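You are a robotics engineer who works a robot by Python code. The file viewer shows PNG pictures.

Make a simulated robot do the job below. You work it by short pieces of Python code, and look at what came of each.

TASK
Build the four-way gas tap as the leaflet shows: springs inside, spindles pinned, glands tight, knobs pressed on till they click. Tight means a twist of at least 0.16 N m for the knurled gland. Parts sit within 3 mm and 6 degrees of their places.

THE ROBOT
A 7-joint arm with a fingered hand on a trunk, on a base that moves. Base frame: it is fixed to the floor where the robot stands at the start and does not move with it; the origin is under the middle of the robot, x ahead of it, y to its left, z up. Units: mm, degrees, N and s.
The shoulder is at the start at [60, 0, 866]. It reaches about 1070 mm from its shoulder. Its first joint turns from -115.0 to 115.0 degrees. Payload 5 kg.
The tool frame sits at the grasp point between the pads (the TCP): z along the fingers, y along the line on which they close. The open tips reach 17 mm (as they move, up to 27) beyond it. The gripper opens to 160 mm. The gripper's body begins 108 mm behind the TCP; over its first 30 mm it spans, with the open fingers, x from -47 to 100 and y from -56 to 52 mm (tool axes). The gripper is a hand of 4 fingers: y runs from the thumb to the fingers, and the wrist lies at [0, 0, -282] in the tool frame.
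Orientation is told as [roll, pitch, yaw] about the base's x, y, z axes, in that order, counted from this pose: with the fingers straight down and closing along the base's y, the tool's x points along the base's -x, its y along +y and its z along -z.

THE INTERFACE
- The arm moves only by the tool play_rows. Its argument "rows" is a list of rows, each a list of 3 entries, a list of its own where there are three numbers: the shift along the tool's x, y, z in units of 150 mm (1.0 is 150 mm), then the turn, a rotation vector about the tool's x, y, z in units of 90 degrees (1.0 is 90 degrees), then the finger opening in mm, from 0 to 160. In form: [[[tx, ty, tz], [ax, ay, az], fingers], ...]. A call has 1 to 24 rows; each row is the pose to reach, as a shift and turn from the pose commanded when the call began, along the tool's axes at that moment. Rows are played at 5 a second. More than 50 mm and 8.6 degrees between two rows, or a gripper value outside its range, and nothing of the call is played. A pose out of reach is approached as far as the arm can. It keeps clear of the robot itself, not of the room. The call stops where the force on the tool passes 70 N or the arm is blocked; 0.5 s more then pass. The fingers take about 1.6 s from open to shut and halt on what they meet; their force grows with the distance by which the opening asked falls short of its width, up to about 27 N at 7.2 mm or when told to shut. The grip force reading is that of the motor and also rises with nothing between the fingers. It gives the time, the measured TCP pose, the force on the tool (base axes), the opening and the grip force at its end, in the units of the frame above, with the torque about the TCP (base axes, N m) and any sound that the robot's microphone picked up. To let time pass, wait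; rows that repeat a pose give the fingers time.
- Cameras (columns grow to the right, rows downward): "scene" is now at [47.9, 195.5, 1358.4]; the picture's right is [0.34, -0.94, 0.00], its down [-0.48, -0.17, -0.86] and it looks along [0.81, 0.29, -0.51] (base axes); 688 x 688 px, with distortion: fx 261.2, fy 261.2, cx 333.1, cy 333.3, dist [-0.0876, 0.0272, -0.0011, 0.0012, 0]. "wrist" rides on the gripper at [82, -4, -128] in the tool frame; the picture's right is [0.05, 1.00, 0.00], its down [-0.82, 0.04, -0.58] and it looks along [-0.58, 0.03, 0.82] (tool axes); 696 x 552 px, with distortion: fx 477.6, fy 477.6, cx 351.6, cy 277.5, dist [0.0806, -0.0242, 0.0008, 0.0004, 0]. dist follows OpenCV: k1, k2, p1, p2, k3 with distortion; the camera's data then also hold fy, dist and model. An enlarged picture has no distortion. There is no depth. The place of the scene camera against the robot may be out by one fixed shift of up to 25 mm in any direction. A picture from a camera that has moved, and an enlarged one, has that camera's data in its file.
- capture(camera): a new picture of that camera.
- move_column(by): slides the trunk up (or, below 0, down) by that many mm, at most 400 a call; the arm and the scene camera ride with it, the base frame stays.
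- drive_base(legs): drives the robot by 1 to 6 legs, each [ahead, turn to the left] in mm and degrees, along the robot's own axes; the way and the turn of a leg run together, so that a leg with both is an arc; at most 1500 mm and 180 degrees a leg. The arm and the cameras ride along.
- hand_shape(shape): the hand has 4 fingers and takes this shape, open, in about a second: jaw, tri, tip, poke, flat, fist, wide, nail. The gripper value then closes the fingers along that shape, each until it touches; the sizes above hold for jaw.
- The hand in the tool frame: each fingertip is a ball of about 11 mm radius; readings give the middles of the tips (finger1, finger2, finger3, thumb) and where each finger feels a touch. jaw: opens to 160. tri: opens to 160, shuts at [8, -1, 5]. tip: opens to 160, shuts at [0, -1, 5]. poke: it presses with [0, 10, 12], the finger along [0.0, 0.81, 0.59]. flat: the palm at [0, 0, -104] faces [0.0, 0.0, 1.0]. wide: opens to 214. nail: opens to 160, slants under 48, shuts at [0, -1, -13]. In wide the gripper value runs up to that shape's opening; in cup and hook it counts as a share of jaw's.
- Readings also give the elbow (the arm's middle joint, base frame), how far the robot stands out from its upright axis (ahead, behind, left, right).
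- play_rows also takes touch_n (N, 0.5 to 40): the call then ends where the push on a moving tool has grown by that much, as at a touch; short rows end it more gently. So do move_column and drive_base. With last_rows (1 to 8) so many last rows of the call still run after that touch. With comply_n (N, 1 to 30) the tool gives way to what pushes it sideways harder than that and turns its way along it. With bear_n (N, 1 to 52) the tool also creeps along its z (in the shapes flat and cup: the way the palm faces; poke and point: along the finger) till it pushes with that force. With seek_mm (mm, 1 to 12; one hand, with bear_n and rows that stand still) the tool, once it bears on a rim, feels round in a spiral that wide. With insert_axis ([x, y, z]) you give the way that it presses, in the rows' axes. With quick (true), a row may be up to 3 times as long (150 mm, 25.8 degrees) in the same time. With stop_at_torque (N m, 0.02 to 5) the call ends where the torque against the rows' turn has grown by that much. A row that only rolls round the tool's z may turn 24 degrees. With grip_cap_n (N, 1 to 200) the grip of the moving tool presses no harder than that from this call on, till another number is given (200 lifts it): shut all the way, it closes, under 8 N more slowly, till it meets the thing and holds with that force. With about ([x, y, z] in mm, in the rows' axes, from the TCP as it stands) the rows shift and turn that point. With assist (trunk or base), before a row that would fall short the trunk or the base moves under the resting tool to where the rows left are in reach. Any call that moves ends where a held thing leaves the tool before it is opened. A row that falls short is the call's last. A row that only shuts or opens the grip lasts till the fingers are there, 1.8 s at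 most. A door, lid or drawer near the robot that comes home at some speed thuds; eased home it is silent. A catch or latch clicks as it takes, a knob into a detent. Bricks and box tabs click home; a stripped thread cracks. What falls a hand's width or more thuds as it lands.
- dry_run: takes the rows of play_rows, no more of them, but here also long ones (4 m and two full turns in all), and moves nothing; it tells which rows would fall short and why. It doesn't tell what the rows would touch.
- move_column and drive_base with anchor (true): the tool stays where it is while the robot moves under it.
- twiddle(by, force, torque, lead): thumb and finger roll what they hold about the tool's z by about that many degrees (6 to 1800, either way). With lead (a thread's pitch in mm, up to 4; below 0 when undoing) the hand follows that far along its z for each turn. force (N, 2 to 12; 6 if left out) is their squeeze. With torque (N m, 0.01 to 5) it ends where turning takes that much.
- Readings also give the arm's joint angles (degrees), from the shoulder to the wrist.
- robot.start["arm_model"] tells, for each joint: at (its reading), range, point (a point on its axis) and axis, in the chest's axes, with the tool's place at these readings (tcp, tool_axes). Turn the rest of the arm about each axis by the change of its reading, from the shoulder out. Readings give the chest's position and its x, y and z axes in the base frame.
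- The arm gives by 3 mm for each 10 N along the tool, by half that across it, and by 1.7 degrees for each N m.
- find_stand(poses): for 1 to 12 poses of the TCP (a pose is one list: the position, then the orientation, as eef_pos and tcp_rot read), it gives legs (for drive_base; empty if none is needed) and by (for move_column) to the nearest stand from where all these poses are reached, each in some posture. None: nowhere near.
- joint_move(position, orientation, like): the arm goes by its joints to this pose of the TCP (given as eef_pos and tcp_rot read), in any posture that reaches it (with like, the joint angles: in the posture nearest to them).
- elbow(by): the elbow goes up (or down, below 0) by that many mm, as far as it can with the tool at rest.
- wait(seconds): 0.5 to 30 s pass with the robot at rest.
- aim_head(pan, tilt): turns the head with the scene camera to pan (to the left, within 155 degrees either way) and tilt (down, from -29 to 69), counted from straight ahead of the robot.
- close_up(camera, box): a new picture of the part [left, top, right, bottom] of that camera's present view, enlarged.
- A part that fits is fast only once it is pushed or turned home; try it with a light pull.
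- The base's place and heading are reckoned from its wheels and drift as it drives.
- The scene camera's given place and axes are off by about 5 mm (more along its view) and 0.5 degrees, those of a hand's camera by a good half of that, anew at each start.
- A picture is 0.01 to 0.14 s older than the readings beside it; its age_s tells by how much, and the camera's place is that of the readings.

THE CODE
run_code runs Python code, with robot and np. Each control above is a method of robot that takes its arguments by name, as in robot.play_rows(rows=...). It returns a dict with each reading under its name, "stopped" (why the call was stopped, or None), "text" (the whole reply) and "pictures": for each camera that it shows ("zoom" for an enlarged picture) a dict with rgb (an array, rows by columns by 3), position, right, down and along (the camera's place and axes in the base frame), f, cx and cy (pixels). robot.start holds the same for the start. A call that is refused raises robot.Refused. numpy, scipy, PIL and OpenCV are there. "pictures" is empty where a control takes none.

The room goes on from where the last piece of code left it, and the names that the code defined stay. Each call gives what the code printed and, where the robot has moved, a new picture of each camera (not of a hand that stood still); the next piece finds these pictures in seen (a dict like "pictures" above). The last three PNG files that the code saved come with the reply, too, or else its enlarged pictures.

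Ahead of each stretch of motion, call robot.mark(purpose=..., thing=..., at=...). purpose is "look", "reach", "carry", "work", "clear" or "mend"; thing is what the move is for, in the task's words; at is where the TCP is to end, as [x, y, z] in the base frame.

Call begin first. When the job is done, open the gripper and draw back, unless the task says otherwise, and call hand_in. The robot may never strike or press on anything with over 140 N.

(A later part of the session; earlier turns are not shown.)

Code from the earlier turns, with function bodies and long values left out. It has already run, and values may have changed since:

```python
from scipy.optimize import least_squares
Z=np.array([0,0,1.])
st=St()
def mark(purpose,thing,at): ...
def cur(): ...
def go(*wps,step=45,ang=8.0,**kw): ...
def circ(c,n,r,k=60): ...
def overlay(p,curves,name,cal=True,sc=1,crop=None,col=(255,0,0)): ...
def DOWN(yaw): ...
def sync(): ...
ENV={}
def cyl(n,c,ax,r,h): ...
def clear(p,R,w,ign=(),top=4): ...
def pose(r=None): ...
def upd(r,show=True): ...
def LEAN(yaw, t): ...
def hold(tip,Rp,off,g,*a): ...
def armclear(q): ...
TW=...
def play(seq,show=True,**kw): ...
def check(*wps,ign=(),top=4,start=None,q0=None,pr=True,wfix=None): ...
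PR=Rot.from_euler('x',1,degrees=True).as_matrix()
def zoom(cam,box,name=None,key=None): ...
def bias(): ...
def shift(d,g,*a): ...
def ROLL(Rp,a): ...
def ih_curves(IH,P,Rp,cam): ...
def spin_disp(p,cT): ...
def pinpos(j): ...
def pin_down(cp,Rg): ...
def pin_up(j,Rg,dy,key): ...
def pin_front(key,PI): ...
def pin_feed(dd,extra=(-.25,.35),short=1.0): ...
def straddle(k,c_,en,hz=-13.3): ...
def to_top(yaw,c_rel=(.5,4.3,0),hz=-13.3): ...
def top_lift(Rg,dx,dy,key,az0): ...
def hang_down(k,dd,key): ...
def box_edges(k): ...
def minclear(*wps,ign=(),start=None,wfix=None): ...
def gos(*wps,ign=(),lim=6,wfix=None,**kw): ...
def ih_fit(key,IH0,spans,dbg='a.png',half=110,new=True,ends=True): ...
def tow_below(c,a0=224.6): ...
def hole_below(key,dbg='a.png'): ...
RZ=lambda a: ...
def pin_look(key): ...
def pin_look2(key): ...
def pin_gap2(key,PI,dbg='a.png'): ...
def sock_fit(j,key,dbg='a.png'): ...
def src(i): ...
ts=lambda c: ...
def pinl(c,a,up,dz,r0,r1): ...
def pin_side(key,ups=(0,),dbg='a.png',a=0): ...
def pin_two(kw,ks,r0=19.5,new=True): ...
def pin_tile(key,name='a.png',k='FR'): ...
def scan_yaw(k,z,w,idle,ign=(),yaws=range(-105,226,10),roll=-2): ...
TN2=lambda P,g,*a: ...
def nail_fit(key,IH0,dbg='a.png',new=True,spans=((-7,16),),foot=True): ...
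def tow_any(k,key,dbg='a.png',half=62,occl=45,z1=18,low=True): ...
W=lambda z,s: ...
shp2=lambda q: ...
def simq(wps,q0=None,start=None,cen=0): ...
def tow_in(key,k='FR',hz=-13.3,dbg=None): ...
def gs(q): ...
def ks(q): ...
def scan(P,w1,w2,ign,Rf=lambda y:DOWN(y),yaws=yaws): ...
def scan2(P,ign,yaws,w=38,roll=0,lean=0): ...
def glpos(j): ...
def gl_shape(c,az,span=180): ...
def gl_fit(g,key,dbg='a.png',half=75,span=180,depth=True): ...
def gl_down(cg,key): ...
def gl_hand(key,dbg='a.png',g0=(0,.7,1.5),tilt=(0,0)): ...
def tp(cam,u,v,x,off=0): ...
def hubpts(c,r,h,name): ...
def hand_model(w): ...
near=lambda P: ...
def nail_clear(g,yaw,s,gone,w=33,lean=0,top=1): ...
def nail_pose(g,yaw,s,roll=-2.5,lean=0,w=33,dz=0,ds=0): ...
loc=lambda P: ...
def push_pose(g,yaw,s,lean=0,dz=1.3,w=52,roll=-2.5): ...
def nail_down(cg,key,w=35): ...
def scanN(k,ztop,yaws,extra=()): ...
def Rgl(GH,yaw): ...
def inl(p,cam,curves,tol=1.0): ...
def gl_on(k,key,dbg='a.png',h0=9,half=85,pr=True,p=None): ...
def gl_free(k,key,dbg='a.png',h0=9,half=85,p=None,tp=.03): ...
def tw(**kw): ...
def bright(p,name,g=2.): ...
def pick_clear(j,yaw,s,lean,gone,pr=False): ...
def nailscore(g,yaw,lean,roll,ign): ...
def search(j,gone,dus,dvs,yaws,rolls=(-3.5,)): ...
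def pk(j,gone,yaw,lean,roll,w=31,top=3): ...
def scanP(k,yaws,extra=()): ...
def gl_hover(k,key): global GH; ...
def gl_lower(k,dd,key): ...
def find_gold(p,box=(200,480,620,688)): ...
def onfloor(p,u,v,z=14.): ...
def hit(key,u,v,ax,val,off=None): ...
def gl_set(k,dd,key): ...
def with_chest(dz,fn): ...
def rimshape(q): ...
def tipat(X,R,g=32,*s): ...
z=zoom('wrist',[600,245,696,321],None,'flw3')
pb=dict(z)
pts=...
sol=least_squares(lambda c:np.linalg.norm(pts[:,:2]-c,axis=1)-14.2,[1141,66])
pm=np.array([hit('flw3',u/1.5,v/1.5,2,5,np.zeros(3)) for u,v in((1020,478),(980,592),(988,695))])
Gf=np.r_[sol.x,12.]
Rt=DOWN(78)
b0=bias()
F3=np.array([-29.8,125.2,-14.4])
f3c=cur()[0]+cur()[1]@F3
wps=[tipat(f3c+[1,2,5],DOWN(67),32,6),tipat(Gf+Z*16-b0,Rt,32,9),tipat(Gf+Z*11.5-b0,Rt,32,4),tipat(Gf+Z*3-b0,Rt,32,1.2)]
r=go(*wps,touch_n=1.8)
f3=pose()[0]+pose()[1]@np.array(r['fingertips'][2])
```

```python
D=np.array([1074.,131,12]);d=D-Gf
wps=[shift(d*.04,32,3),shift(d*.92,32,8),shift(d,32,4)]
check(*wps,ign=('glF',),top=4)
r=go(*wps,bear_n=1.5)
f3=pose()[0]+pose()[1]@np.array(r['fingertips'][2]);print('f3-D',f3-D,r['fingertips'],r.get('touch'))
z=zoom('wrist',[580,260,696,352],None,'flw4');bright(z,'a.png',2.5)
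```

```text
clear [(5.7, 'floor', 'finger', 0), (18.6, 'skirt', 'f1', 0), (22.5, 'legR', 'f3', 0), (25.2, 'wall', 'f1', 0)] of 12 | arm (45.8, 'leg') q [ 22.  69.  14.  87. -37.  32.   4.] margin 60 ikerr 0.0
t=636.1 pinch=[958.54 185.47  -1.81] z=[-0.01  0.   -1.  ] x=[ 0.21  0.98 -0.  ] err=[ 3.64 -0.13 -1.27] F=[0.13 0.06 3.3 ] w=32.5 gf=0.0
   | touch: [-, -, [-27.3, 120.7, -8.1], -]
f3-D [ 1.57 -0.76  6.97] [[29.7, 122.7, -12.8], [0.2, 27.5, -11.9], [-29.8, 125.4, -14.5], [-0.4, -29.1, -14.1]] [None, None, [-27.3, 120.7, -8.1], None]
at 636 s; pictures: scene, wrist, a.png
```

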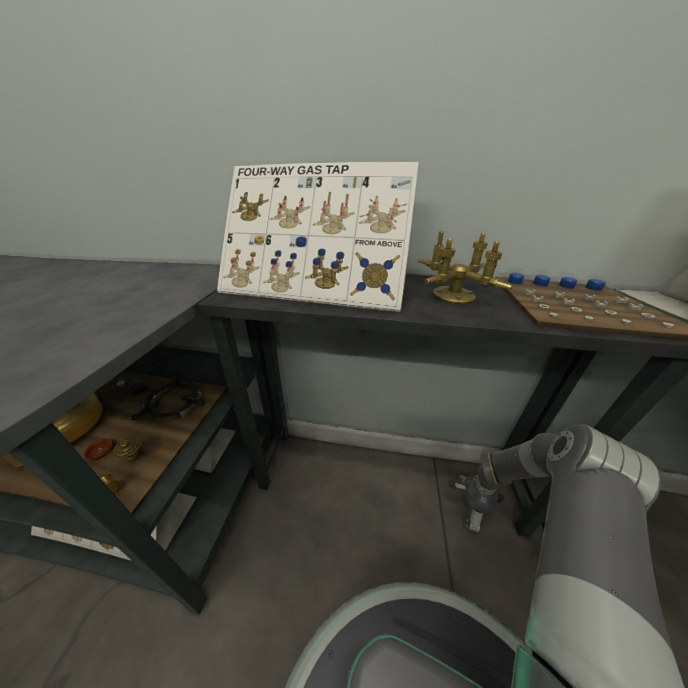

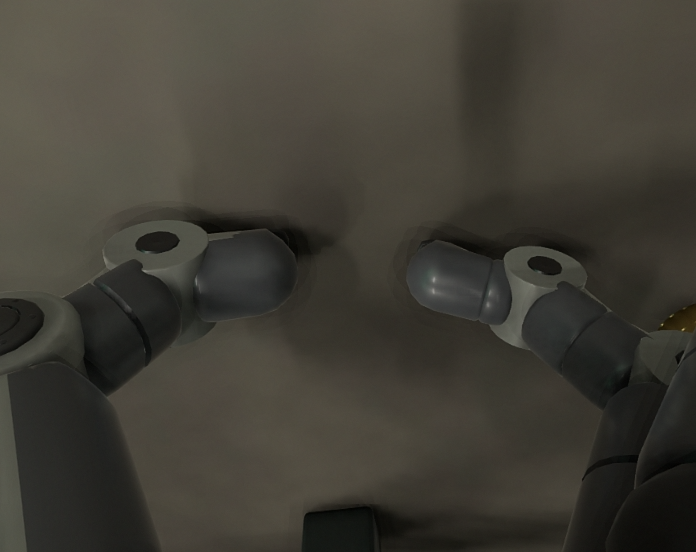

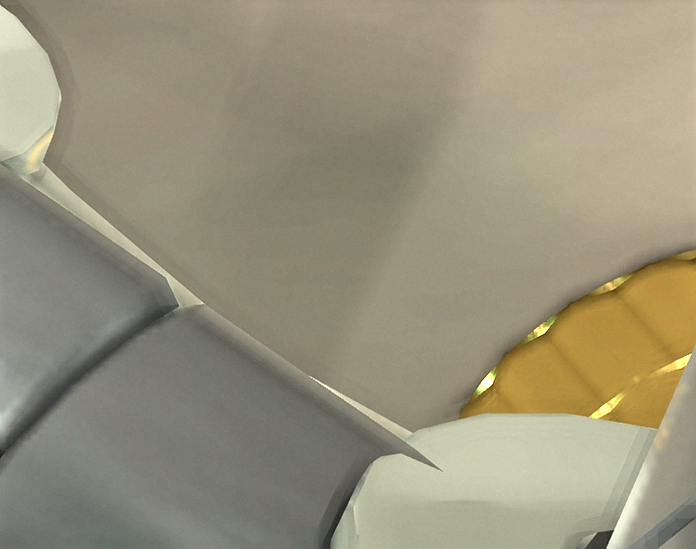

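```python
g=np.array([1076.5,129.,12.]);cyl('glF',g-Z*12,Z,14.5,12)
yaw=160
n=nail_pose(g,yaw,0,roll=-1.0,lean=-1.5,w=32);n=(n[0]-Z*790,n[1])
p0,R0=cur()
wps=[shift(Z*14,32,10),(p0+[25,-8,42],DOWN(100),32,30),(n[0]+[-14,6,44],ROLL(LEAN(150,-1.5),-1),32,30),(n[0]+Z*20,n[1],32,14)]
q=check(*wps,top=6);check(n+(32,),start=wps[-1][:2],q0=q,top=5,ign=('glF','floor'))
r=gos(*wps,lim=5,ign=('glF',));print(r['joint angles'])
cg=gl_fit(g,'gFh',span=60,half=80)
```

```text
clear [(-0.1, 'glF', 'f3', 0), (8.9, 'skirt', 'f3', 26), (10.9, 'floor', 'finger', 0), (12.2, 'rail', 'thumbbig', 30), (15.5, 'wall', 'f3', 26), (41.7, 'legR', 'wrist', 30)] of 30 | arm (43.9, 'wall') q [ 25.  87.  31.  46. -55.  65. -96.] margin 44 ikerr 0.0
clear [(12.0, 'skirt', 'f3', 0), (12.2, 'rail', 'thumbbig', 0), (18.6, 'wall', 'f3', 0), (41.7, 'legR', 'wrist', 0), (61.8, 'grail', 'thumbbig', 0)] of 2 | arm (43.9, 'wall') q [ 25.  88.  31.  45. -55.  65. -96.] margin 43 ikerr 0.0
t=639.6 pinch=[1077.66  130.66   14.19] z=[-0.03  0.01 -1.  ] x=[-0.94  0.34  0.03] err=[ 1.16  1.16 -0.22] F=[ 0.67 -0.53  0.4 ] w=32.5 gf=0.1
[24.5, 87.3, 29.4, 45.4, -53.2, 64.9, -96.7]
gland top [1072.43  130.23   13.07] d [-4.07  1.23  1.07] 0.25 in pinch frame [ 4.74 -2.18  1.25]
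at 640 s; pictures: scene, wrist, a.png
```

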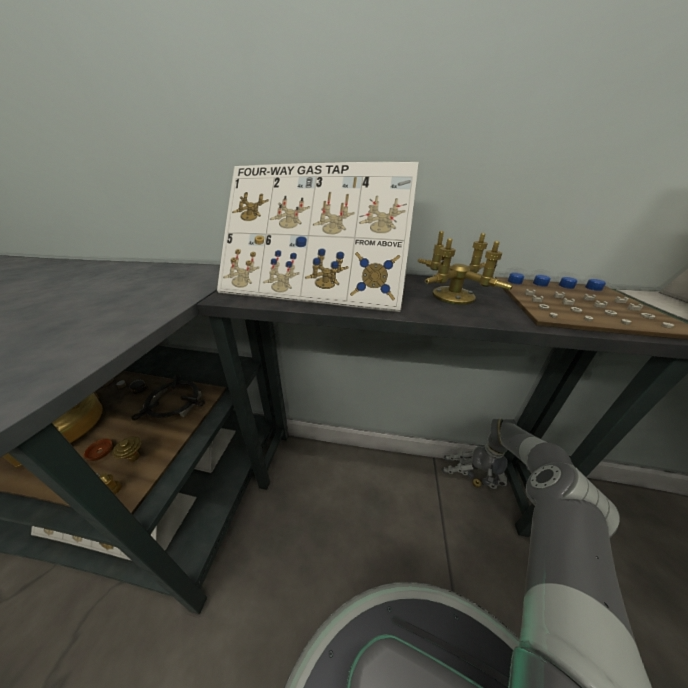

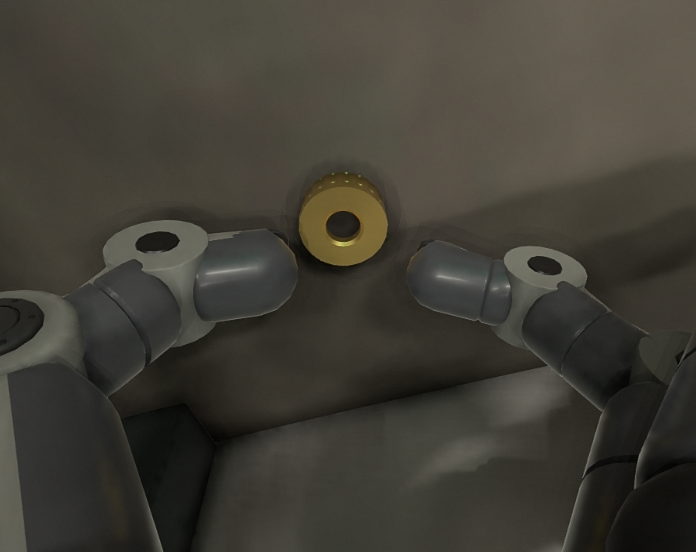

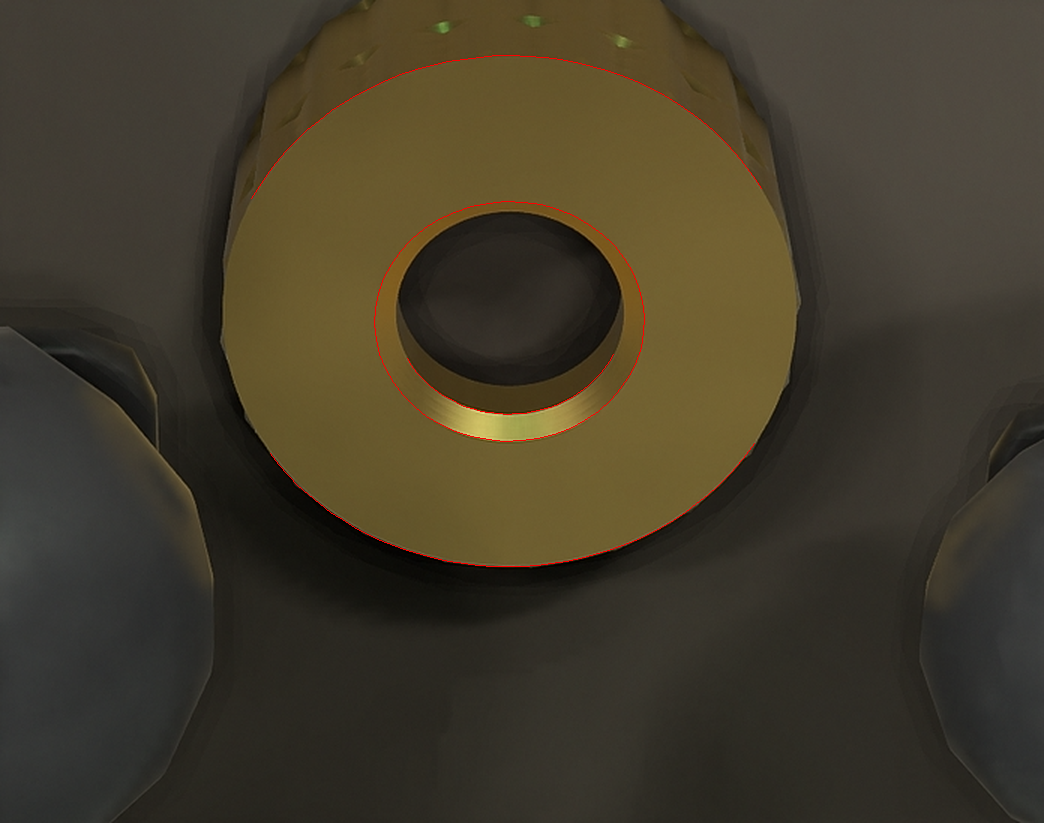

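```python
cg=nail_down(cg,'gFd',w=32);print(st.r['fingertips'],st.r.get('touch'))
```

```text
t=641.3 pinch=[1072.29  129.43   -5.56] z=[-0.02  0.01 -1.  ] x=[-0.94  0.34  0.03] err=[ 1.37 -0.25  0.74] F=[-0.85 -0.67  2.9 ] w=32.5 gf=0.0
   | touch: [-, -, -, [-0.6, -29.5, -0.9]]
gland top [1071.99  129.09   12.64] d [-0.45 -1.15 -0.44] 0.24 in pinch frame [  0.64  -0.4  -18.19]
[[29.7, 122.7, -12.8], [0.2, 27.5, -11.9], [-30.2, 123.6, -15.8], [-0.4, -29.1, -14.1]] [None, None, None, [-0.6, -29.5, -0.9]]
at 641 s; pictures: scene, wrist, b.png
```

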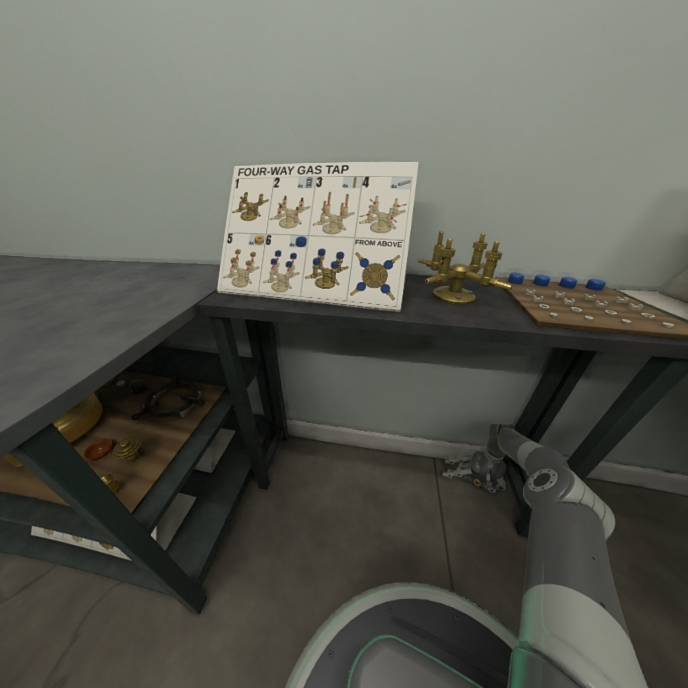

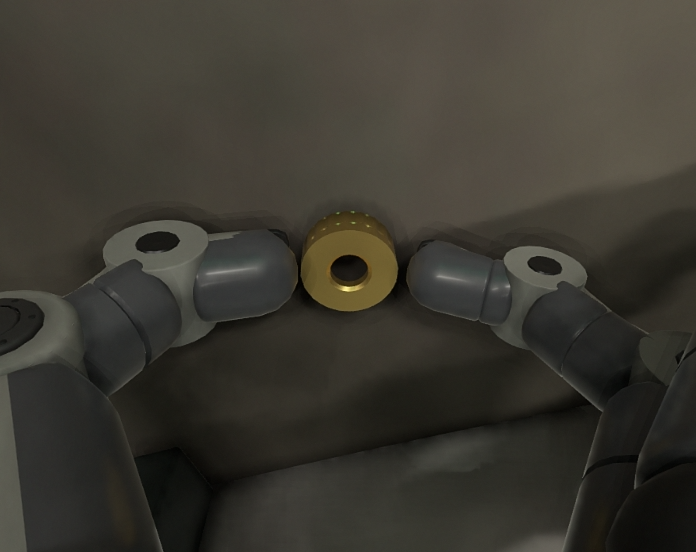

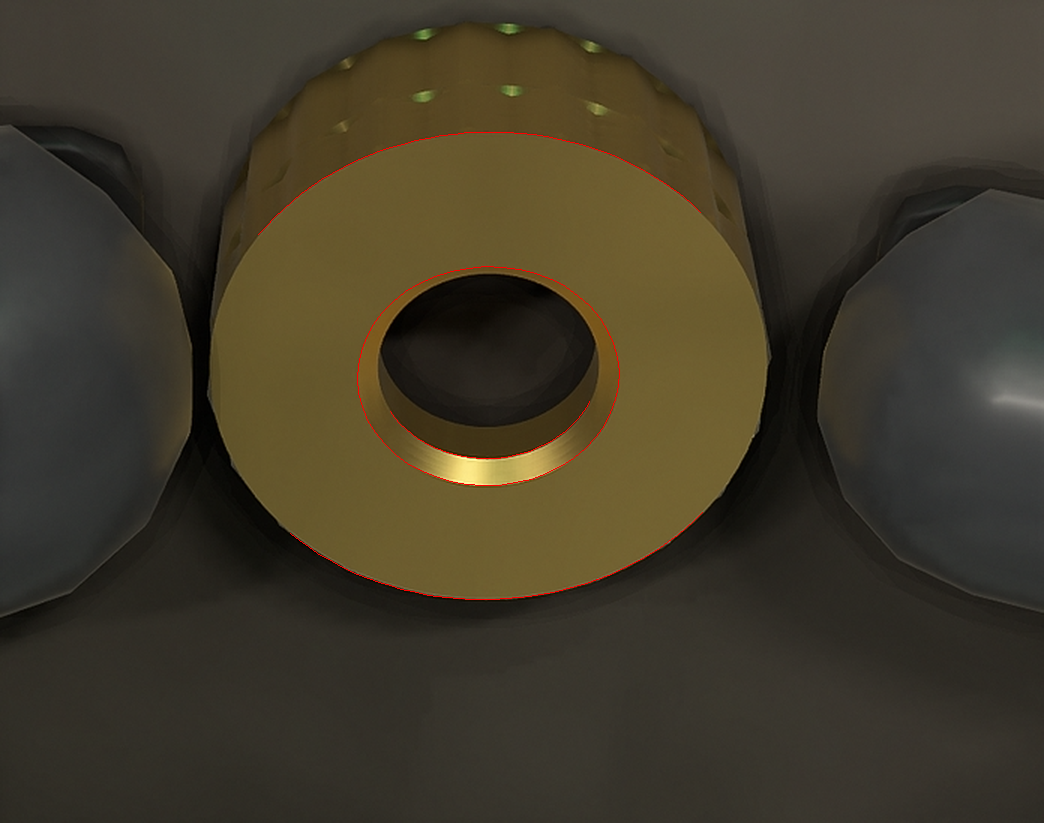

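```python
p0,R0=cur()
r=play([(p0,R0,0)],grip_cap_n=6,bear_n=3);print(st.r['fingertips'])
mark('carry','gland',TW['RL']+Z*10)
r=go(shift(Z*24+[-1,1,0],0,8));print(st.r['fingertips'])
GH=gl_hand('gFup',g0=(0.5,0,-18),tilt=(-1.5,0))
```

```text
t=642.4 pinch=[1073.97  132.99   -5.39] z=[-0.02  0.02 -1.  ] x=[-0.94  0.34  0.03] err=[3.04 3.28 0.91] F=[0.42 2.6  3.1 ] w=25.2 gf=5.9
   | touch: [[30.4, 113.7, 3.3], [-1.0, 13.6, -12.2], [-31.0, 116.1, 1.3], [1.3, -15.9, -11.9]]
[[30.0, 113.4, -6.1], [-0.6, 21.7, -12.3], [-30.3, 115.8, -8.2], [0.3, -25.8, -14.4]]
t=643.7 pinch=[1073.09  131.41   15.95] z=[-0.02  0.01 -1.  ] x=[-0.94  0.34  0.03] err=[ 3.15  0.75 -2.5 ] F=[-0.31 -0.32 -0.4 ] w=24.1 gf=5.8
   | touch: [-, [-0.8, 13.6, -11.4], -, [0.7, -15.5, -13.3]]
[[30.2, 94.9, 3.7], [-0.6, 21.7, -12.3], [-30.5, 93.5, 3.7], [0.3, -25.8, -14.4]]
gland top in pinch frame [  0.54  -0.27 -18.04] tilt [-1.84  0.2 ] 0.23
at 644 s; pictures: scene, wrist, a.png
```

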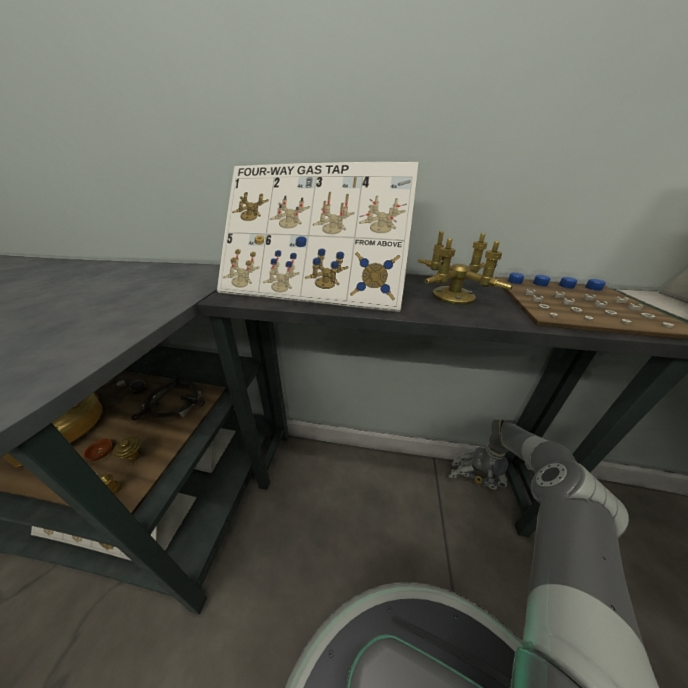

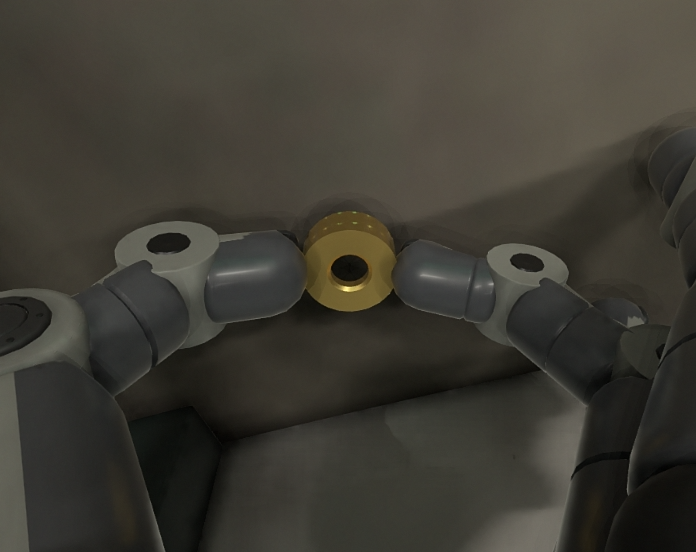

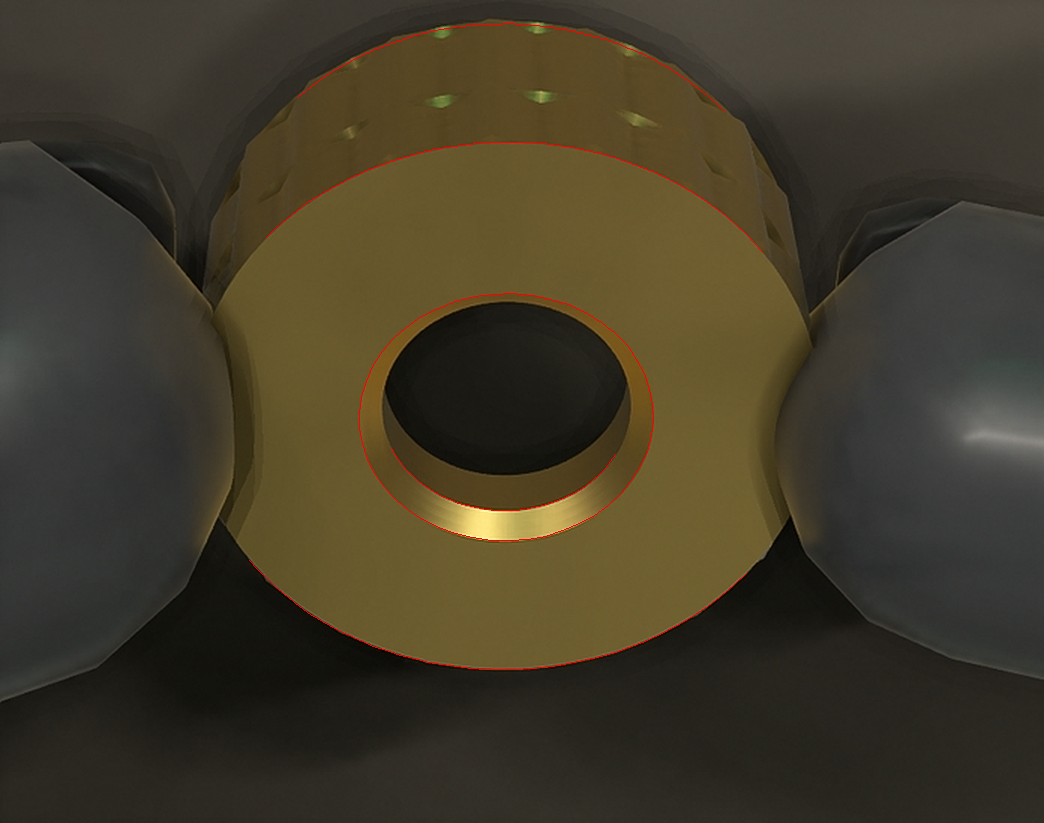

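```python
ENV.pop('glF',None);st.idle=95
p0,R0=cur()
Ru=Rgl(GH,175)@PR.T
wps=[(p0+[-14,12,22],R0,0,15),(np.array([985,200,150.]),Rgl(GH,163)@PR.T,0,30),(np.array([850,285,310.]),Rgl(GH,171)@PR.T,0,32),(np.array([785,325,385.]),Ru,0,26),(np.array([776,330,400.]),Ru,0,12)]
q=check(*wps,wfix=24,top=5);print(simq(wps)[1:],min(armclear(q_) for q_ in simq(wps)[0]))
print(min(clear(wps[-1][0]+Z*dz,Ru,24,(),1)[0] for dz in range(0,560,20)))
r=gos(*wps,wfix=24,lim=4);print(r['joint angles'],r['elbow'])
m=min(with_chest(dz,lambda:armclear(np.array(r['joint angles']))) for dz in range(0,560,25));print(m)
G2=gl_hand('gFout',g0=GH[0],tilt=np.degrees(GH[1][:2]))
if m[0]>25 and not r['stopped'] and G2[0][2]<-17.5:
    st.tgt=None
    r=upd(robot.move_column(by=400));sync()
    if not r['stopped']: r=upd(robot.move_column(by=150));sync()
    print(r['chest position'])
    GH=gl_hand('gFtop',g0=GH[0],tilt=np.degrees(GH[1][:2]))
```

```text
clear [(11.6, 'floor', 'f3in', 0), (19.1, 'rail', 'thumbbig', 0), (22.1, 'skirt', 'f3', 0), (28.7, 'wall', 'f3', 0), (50.9, 'legR', 'wrist', 0)] of 67 | arm (54.0, 'wall') q [  63.    4.   63.  129.  -20.   60. -108.] margin 18 ikerr 0.0
(np.float64(0.04244808797707803), np.float64(17.583323650515013), np.float64(6.240641967980146), np.float64(339.333221531963)) (47.8, 'wall')
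(25.1, 'table', 'box')
t=648.8 pinch=[777.35 329.68 393.08] z=[-0.03 -0.   -1.  ] x=[-1.    0.08  0.03] err=[ 1.57  0.3  -1.72] F=[-0.33  0.95  0.8 ] w=24.0 gf=5.6
   | touch: [-, [-0.1, 13.6, -12.2], -, [1.1, -15.3, -12.4]]
[62.7, 3.0, 62.7, 129.5, -18.6, 59.6, -108.7] [331.2, 491.0, 906.3]
(50.1, 'table')
gland top in pinch frame [  0.3   -0.26 -18.13] tilt [-1.75  0.23] 0.24
t=654.0 pinch=[775.86 329.49 792.11] z=[-0.03 -0.   -1.  ] x=[-1.    0.08  0.03] F=[ 0.   0.  -0.6] w=24.3 gf=5.7
   | touch: [-, [-0.2, 14.5, -11.3], -, [0.5, -15.4, -13.4]]
t=656.4 pinch=[776.77 329.6  942.5 ] z=[-0.03 -0.   -1.  ] x=[-1.    0.08  0.03] F=[0.88 0.77 0.1 ] w=24.3 gf=5.8
   | touch: [-, [0.0, 14.6, -12.2], -, [1.7, -14.3, -13.1]]
[219.6, 492.7, 1070.5]
gland top in pinch frame [  0.33  -0.4  -18.27] tilt [-1.88  1.21] 0.24
at 656 s; pictures: scene, wrist, a.png
```

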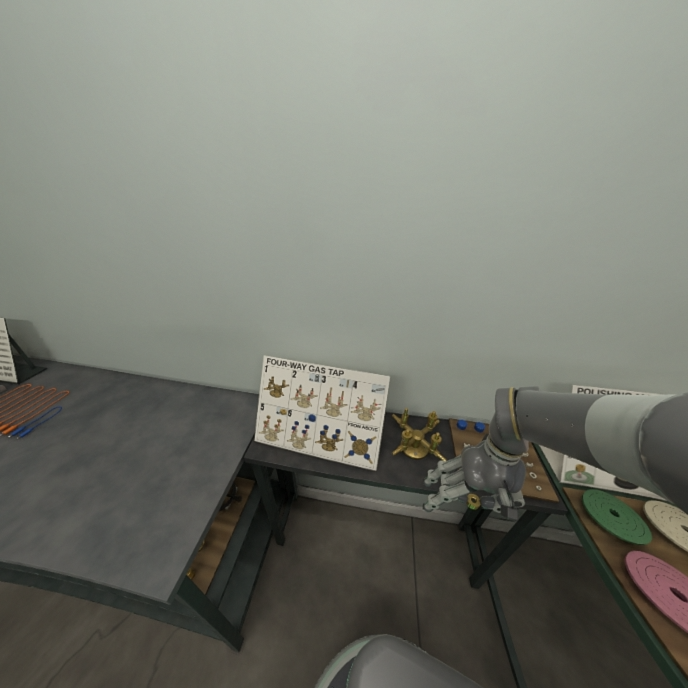

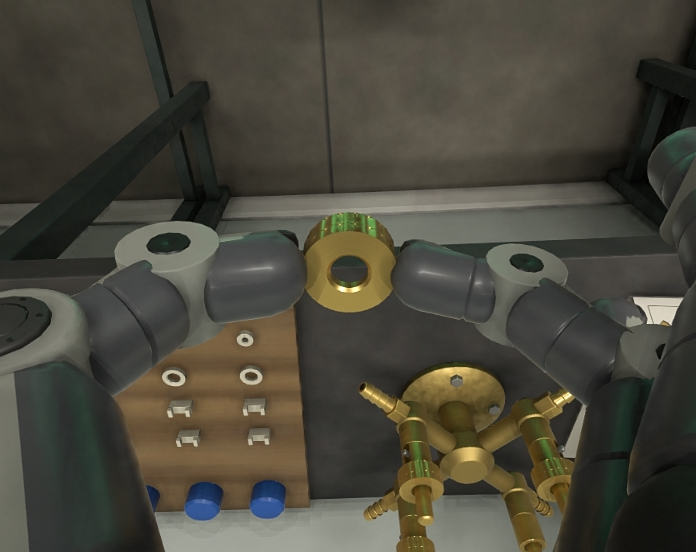

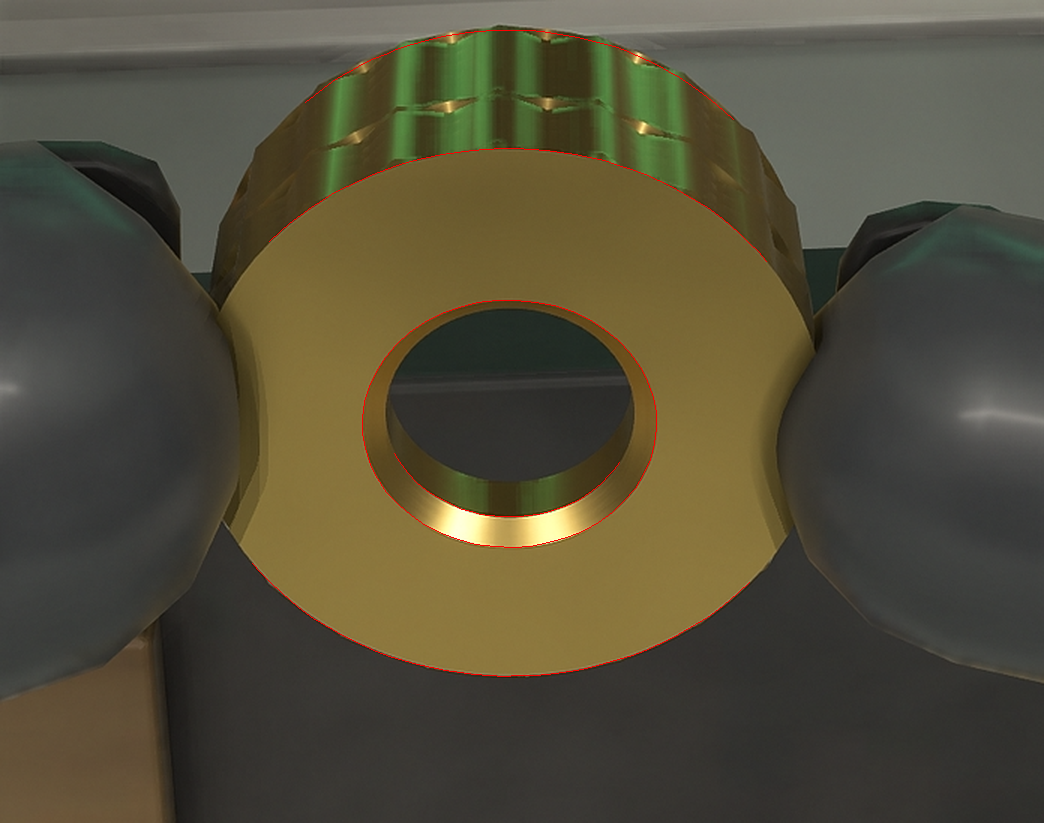

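```python
st.idle=95
def RP(yaw,lean,roll): return ROLL(LEAN(yaw,lean),roll)@PR
for yaw,lean,roll in((155,-2,-1),(155,-2.5,-2),(154,-3,-2),(156,-3,-3)):
    Rd=RP(yaw,lean,roll)
    wps=[hold([880,338,966],RP(168,-2,-1),GH[0],0,30),hold([1020,360,962],RP(158,-2,-1),GH[0],0,36),hold([1070,392,954],Rd,GH[0],0,30),hold([1075,428,938],Rd,GH[0],0,20),hold(TW['RL']+Z*50,Rd,GH[0],0,10)]
    print(yaw,lean,roll,'gland axis',Rd@GH[1]);q=check(*wps,wfix=24,top=5);check(hold(TW['RL']+Z*9,Rd,GH[0],0),start=wps[-1][:2],q0=q,wfix=31,top=4,ign=('SRL','towRL','pinRL'))
```

```text
155 -2 -1 gland axis [ 0.01  0.02 -1.  ]
clear [(6.0, 'leaflet', 'f1', 47), (10.1, 'wall', 'f3', 47), (10.7, 'gusset', 'f1', 47), (11.7, 'SRL', 'finger', 45), (18.9, 'SRR', 'thumbhub', 43)] of 47 | arm (43.3, 'wall') q [ 11.  49.  42.  72. -55.  85. -68.] margin 19 ikerr 0.0
clear [(8.6, 'leaflet', 'f1', 0), (10.1, 'wall', 'f3', 0), (10.7, 'gusset', 'f1', 0), (13.4, 'GRR', 'thumbhub', 5)] of 5 | arm (42.8, 'wall') q [ 10.  51.  42.  73. -55.  82. -65.] margin 68 ikerr 0.0
155 -2.5 -2 gland axis [ 0.01  0.04 -1.  ]
clear [(6.7, 'leaflet', 'f1', 47), (10.1, 'wall', 'f3', 47), (10.8, 'gusset', 'f1', 47), (12.1, 'SRL', 'finger', 45), (18.1, 'SRR', 'thumbhub', 43)] of 47 | arm (43.2, 'wall') q [ 12.  49.  43.  72. -54.  85. -68.] margin 19 ikerr 0.0
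clear [(9.3, 'leaflet', 'f1', 0), (10.1, 'wall', 'f3', 0), (10.8, 'gusset', 'f1', 0), (13.3, 'GRR', 'thumbhub', 5)] of 5 | arm (42.7, 'wall') q [ 11.  51.  43.  73. -54.  81. -65.] margin 68 ikerr 0.0
154 -3 -2 gland axis [-0.    0.04 -1.  ]
clear [(7.8, 'leaflet', 'f1', 47), (8.3, 'wall', 'f3', 47), (11.4, 'gusset', 'f1', 47), (12.2, 'SRL', 'finger', 45), (18.5, 'SRR', 'thumbhub', 43)] of 47 | arm (41.3, 'wall') q [ 12.  49.  43.  71. -54.  85. -68.] margin 19 ikerr 0.0
clear [(8.3, 'wall', 'f3', 0), (10.4, 'leaflet', 'f1', 0), (11.4, 'gusset', 'f1', 0), (14.2, 'GRR', 'thumbhub', 5)] of 5 | arm (40.8, 'wall') q [ 11.  52.  42.  73. -54.  82. -65.] margin 68 ikerr 0.0
156 -3 -3 gland axis [ 0.    0.06 -1.  ]
clear [(6.7, 'leaflet', 'f1', 47), (10.6, 'gusset', 'f1', 47), (11.7, 'wall', 'f3', 47), (12.4, 'SRL', 'finger', 45), (16.9, 'SRR', 'thumbhub', 43)] of 47 | arm (42.7, 'wall') q [ 13.  49.  44.  72. -53.  84. -70.] margin 19 ikerr 0.0
clear [(9.5, 'leaflet', 'f1', 0), (10.6, 'gusset', 'f1', 0), (11.7, 'wall', 'f3', 0), (12.2, 'GRR', 'thumbhub', 5)] of 5 | arm (42.2, 'wall') q [ 12.  52.  43.  73. -54.  81. -67.] margin 68 ikerr 0.0
at 656 s; pictures: none, as the robot has not moved
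```

```python
Rd=RP(154.5,-3,-1.5)
wps=[hold([880,338,966],RP(168,-2,-1),GH[0],0,30),hold([1020,360,962],RP(158,-2,-1),GH[0],0,36),hold([1068,392,954],Rd,GH[0],0,28),hold([1074,428,938],Rd,GH[0],0,18),hold(TW['RL']+[-.5,-1.5,50],Rd,GH[0],0,9)]
r=gos(*wps,wfix=24,lim=5);print(r['joint angles'],r.get('sound'))
dd=gl_hover('RL','gFRL')
```

```text
t=660.3 pinch=[1075.89  451.49  916.27] z=[-0.04  0.03 -1.  ] x=[-0.9   0.43  0.05] err=[ 0.7  -2.09 -0.07] F=[-1.21  0.81 -0.1 ] w=24.3 gf=6.4
   | touch: [-, [0.0, 13.3, -11.9], -, [1.4, -14.5, -13.2]]
[10.5, 49.7, 42.2, 71.1, -54.1, 85.3, -67.5] None
gland top in pinch frame [  0.26  -0.38 -18.46] tilt [-1.87  1.15] 0.2
tower - gland top [  0.45   4.1  -49.89] 0.26989095782825995 axis [-0.    0.03 -1.  ] tower seen [0.71 0.49 0.23]
at 660 s; pictures: scene, wrist, b.png, a.png
```

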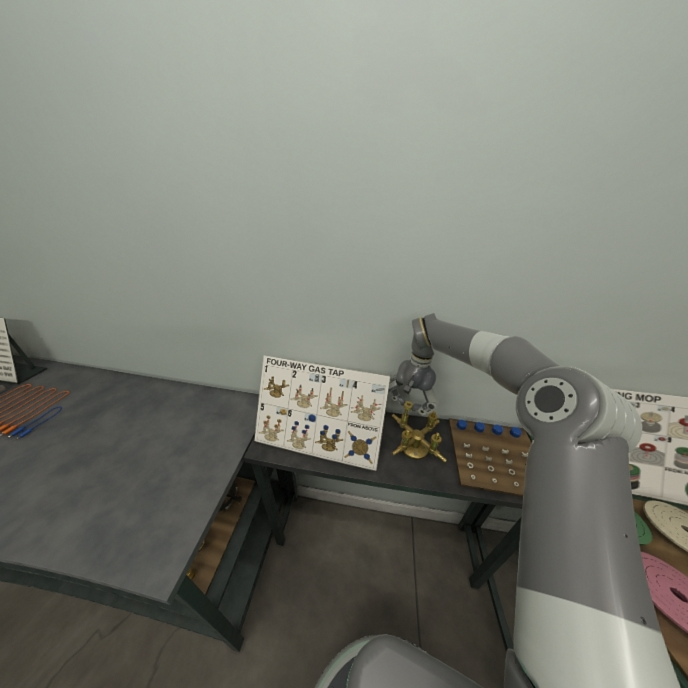

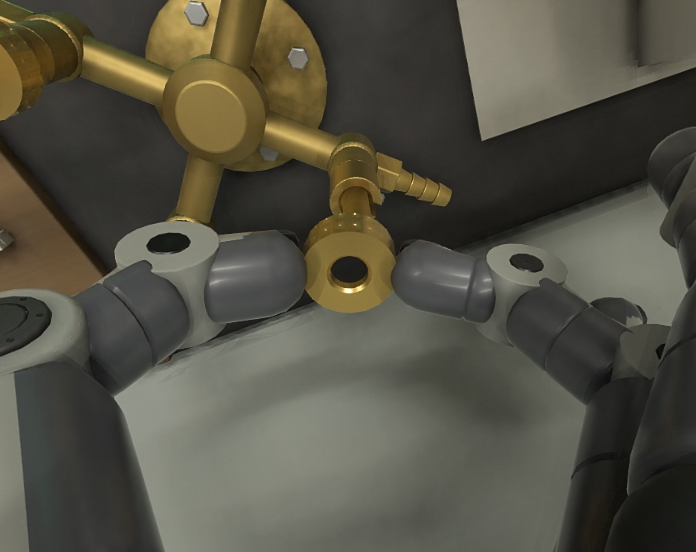

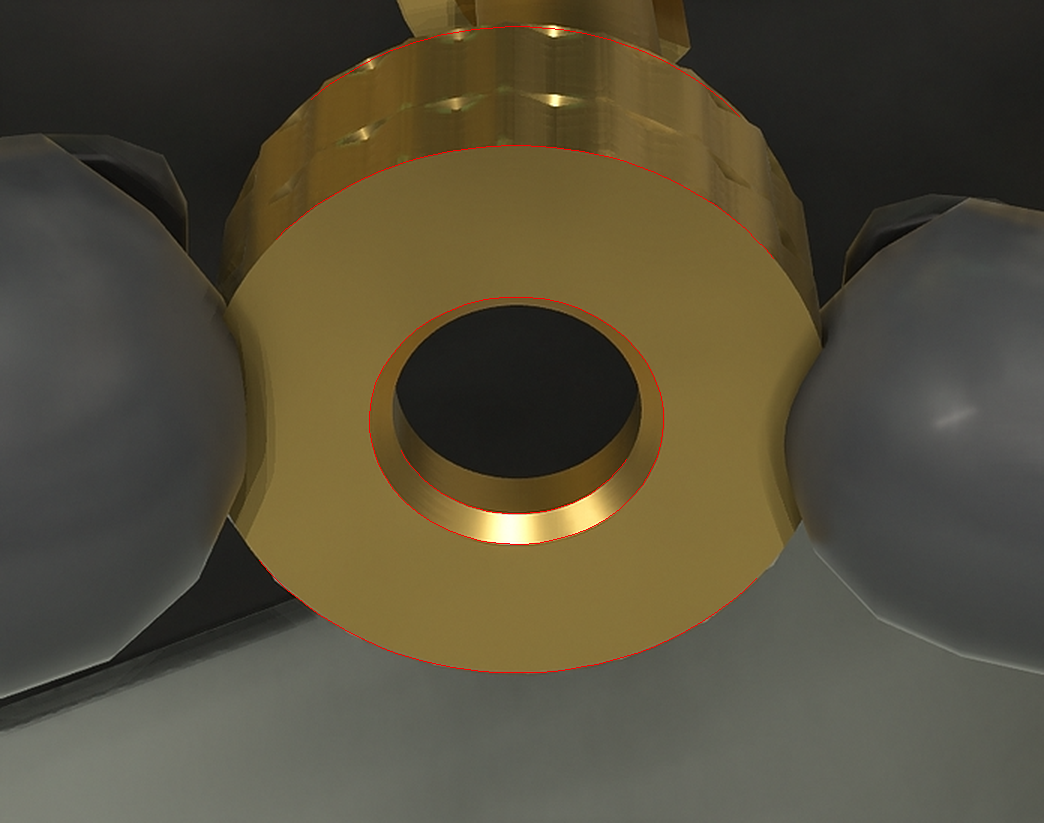

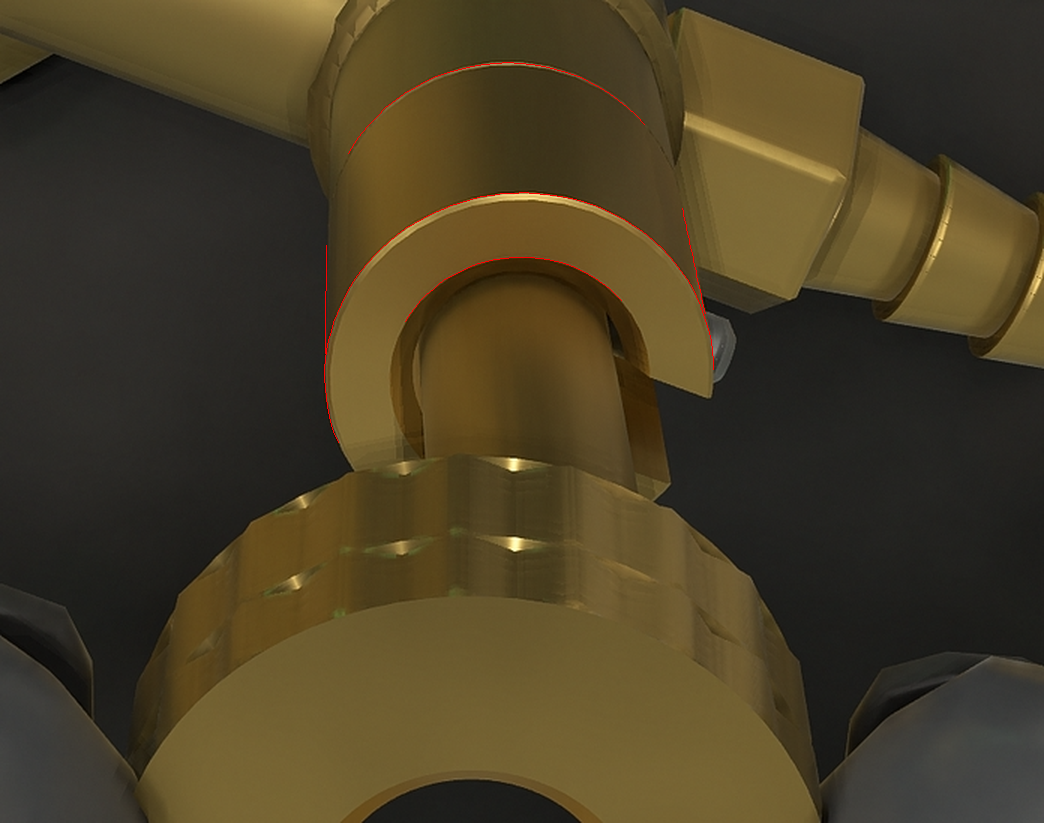

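```python
r=go(shift(np.r_[dd[0],dd[1]-.7,-4],0,3),shift(np.r_[dd[0],dd[1]-.7,-8],0,4),touch_n=2.5)
dd=gl_hover('RL','gFRL2')
if np.hypot(*dd[:2])<2 and not r['stopped']: c,q=gl_set('RL',dd,'gFseat')
```

```text
t=661.4 pinch=[1076.34  457.39  908.32] z=[-0.04  0.03 -1.  ] x=[-0.9   0.43  0.05] err=[ 0.7   0.41 -0.02] F=[-0.82  0.06  0.2 ] w=24.3 gf=6.0
   | touch: [-, [0.1, 13.7, -12.6], -, [1.7, -14.6, -13.4]]
gland top in pinch frame [  0.32  -0.39 -18.55] tilt [-1.8   1.13] 0.02
tower - gland top [ -0.25   0.45 -42.39] 0.26345587324911407 axis [-0.    0.04 -1.  ] tower seen [ 0.41  2.73 -0.13]
t=664.7 pinch=[1076.06  456.11  876.39] z=[-0.04  0.03 -1.  ] x=[-0.9   0.43  0.05] err=[ 0.67 -1.32  4.44] F=[-0.54 -0.04  1.8 ] w=24.5 gf=6.0
   | touch: [-, [-0.1, 12.1, -13.0], -, [1.2, -15.7, -13.3]]
   | stopped in row 13: the force on the tool changed by as much as was asked; the commanded pose now lies on the row's line, as far along as the tool got
stopped in row 13: the force on the tool changed by as much as was asked; the commanded pose now lies on the row's line, as far along as the tool got [-0.5, -0.2, 1.8] None
spindle top-TW [ 0.4   0.84 29.56] 0.54 | gland rel spindle [-0.32  0.14 11.36  0.58 -0.46] 0.27 0.95 | gland top in pinch frame [  0.65  -0.55 -19.63]
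t=666.0 pinch=[1076.06  456.14  875.88] z=[-0.04  0.03 -1.  ] x=[-0.9   0.43  0.05] err=[ 0.67 -1.3   0.24] F=[-0.06 -0.19  0.4 ] w=32.0 gf=0.1
   | mean force: [0.02, 0.03, 0.53]
spindle top-TW [ 0.42  0.87 29.57] 0.74 | gland rel spindle [-0.35  0.12 11.37  0.64 -0.37] 0.25 0.94 | gland top in pinch frame [  0.68  -0.54 -20.16]
at 666 s; pictures: scene, wrist, b.png, a.png
```

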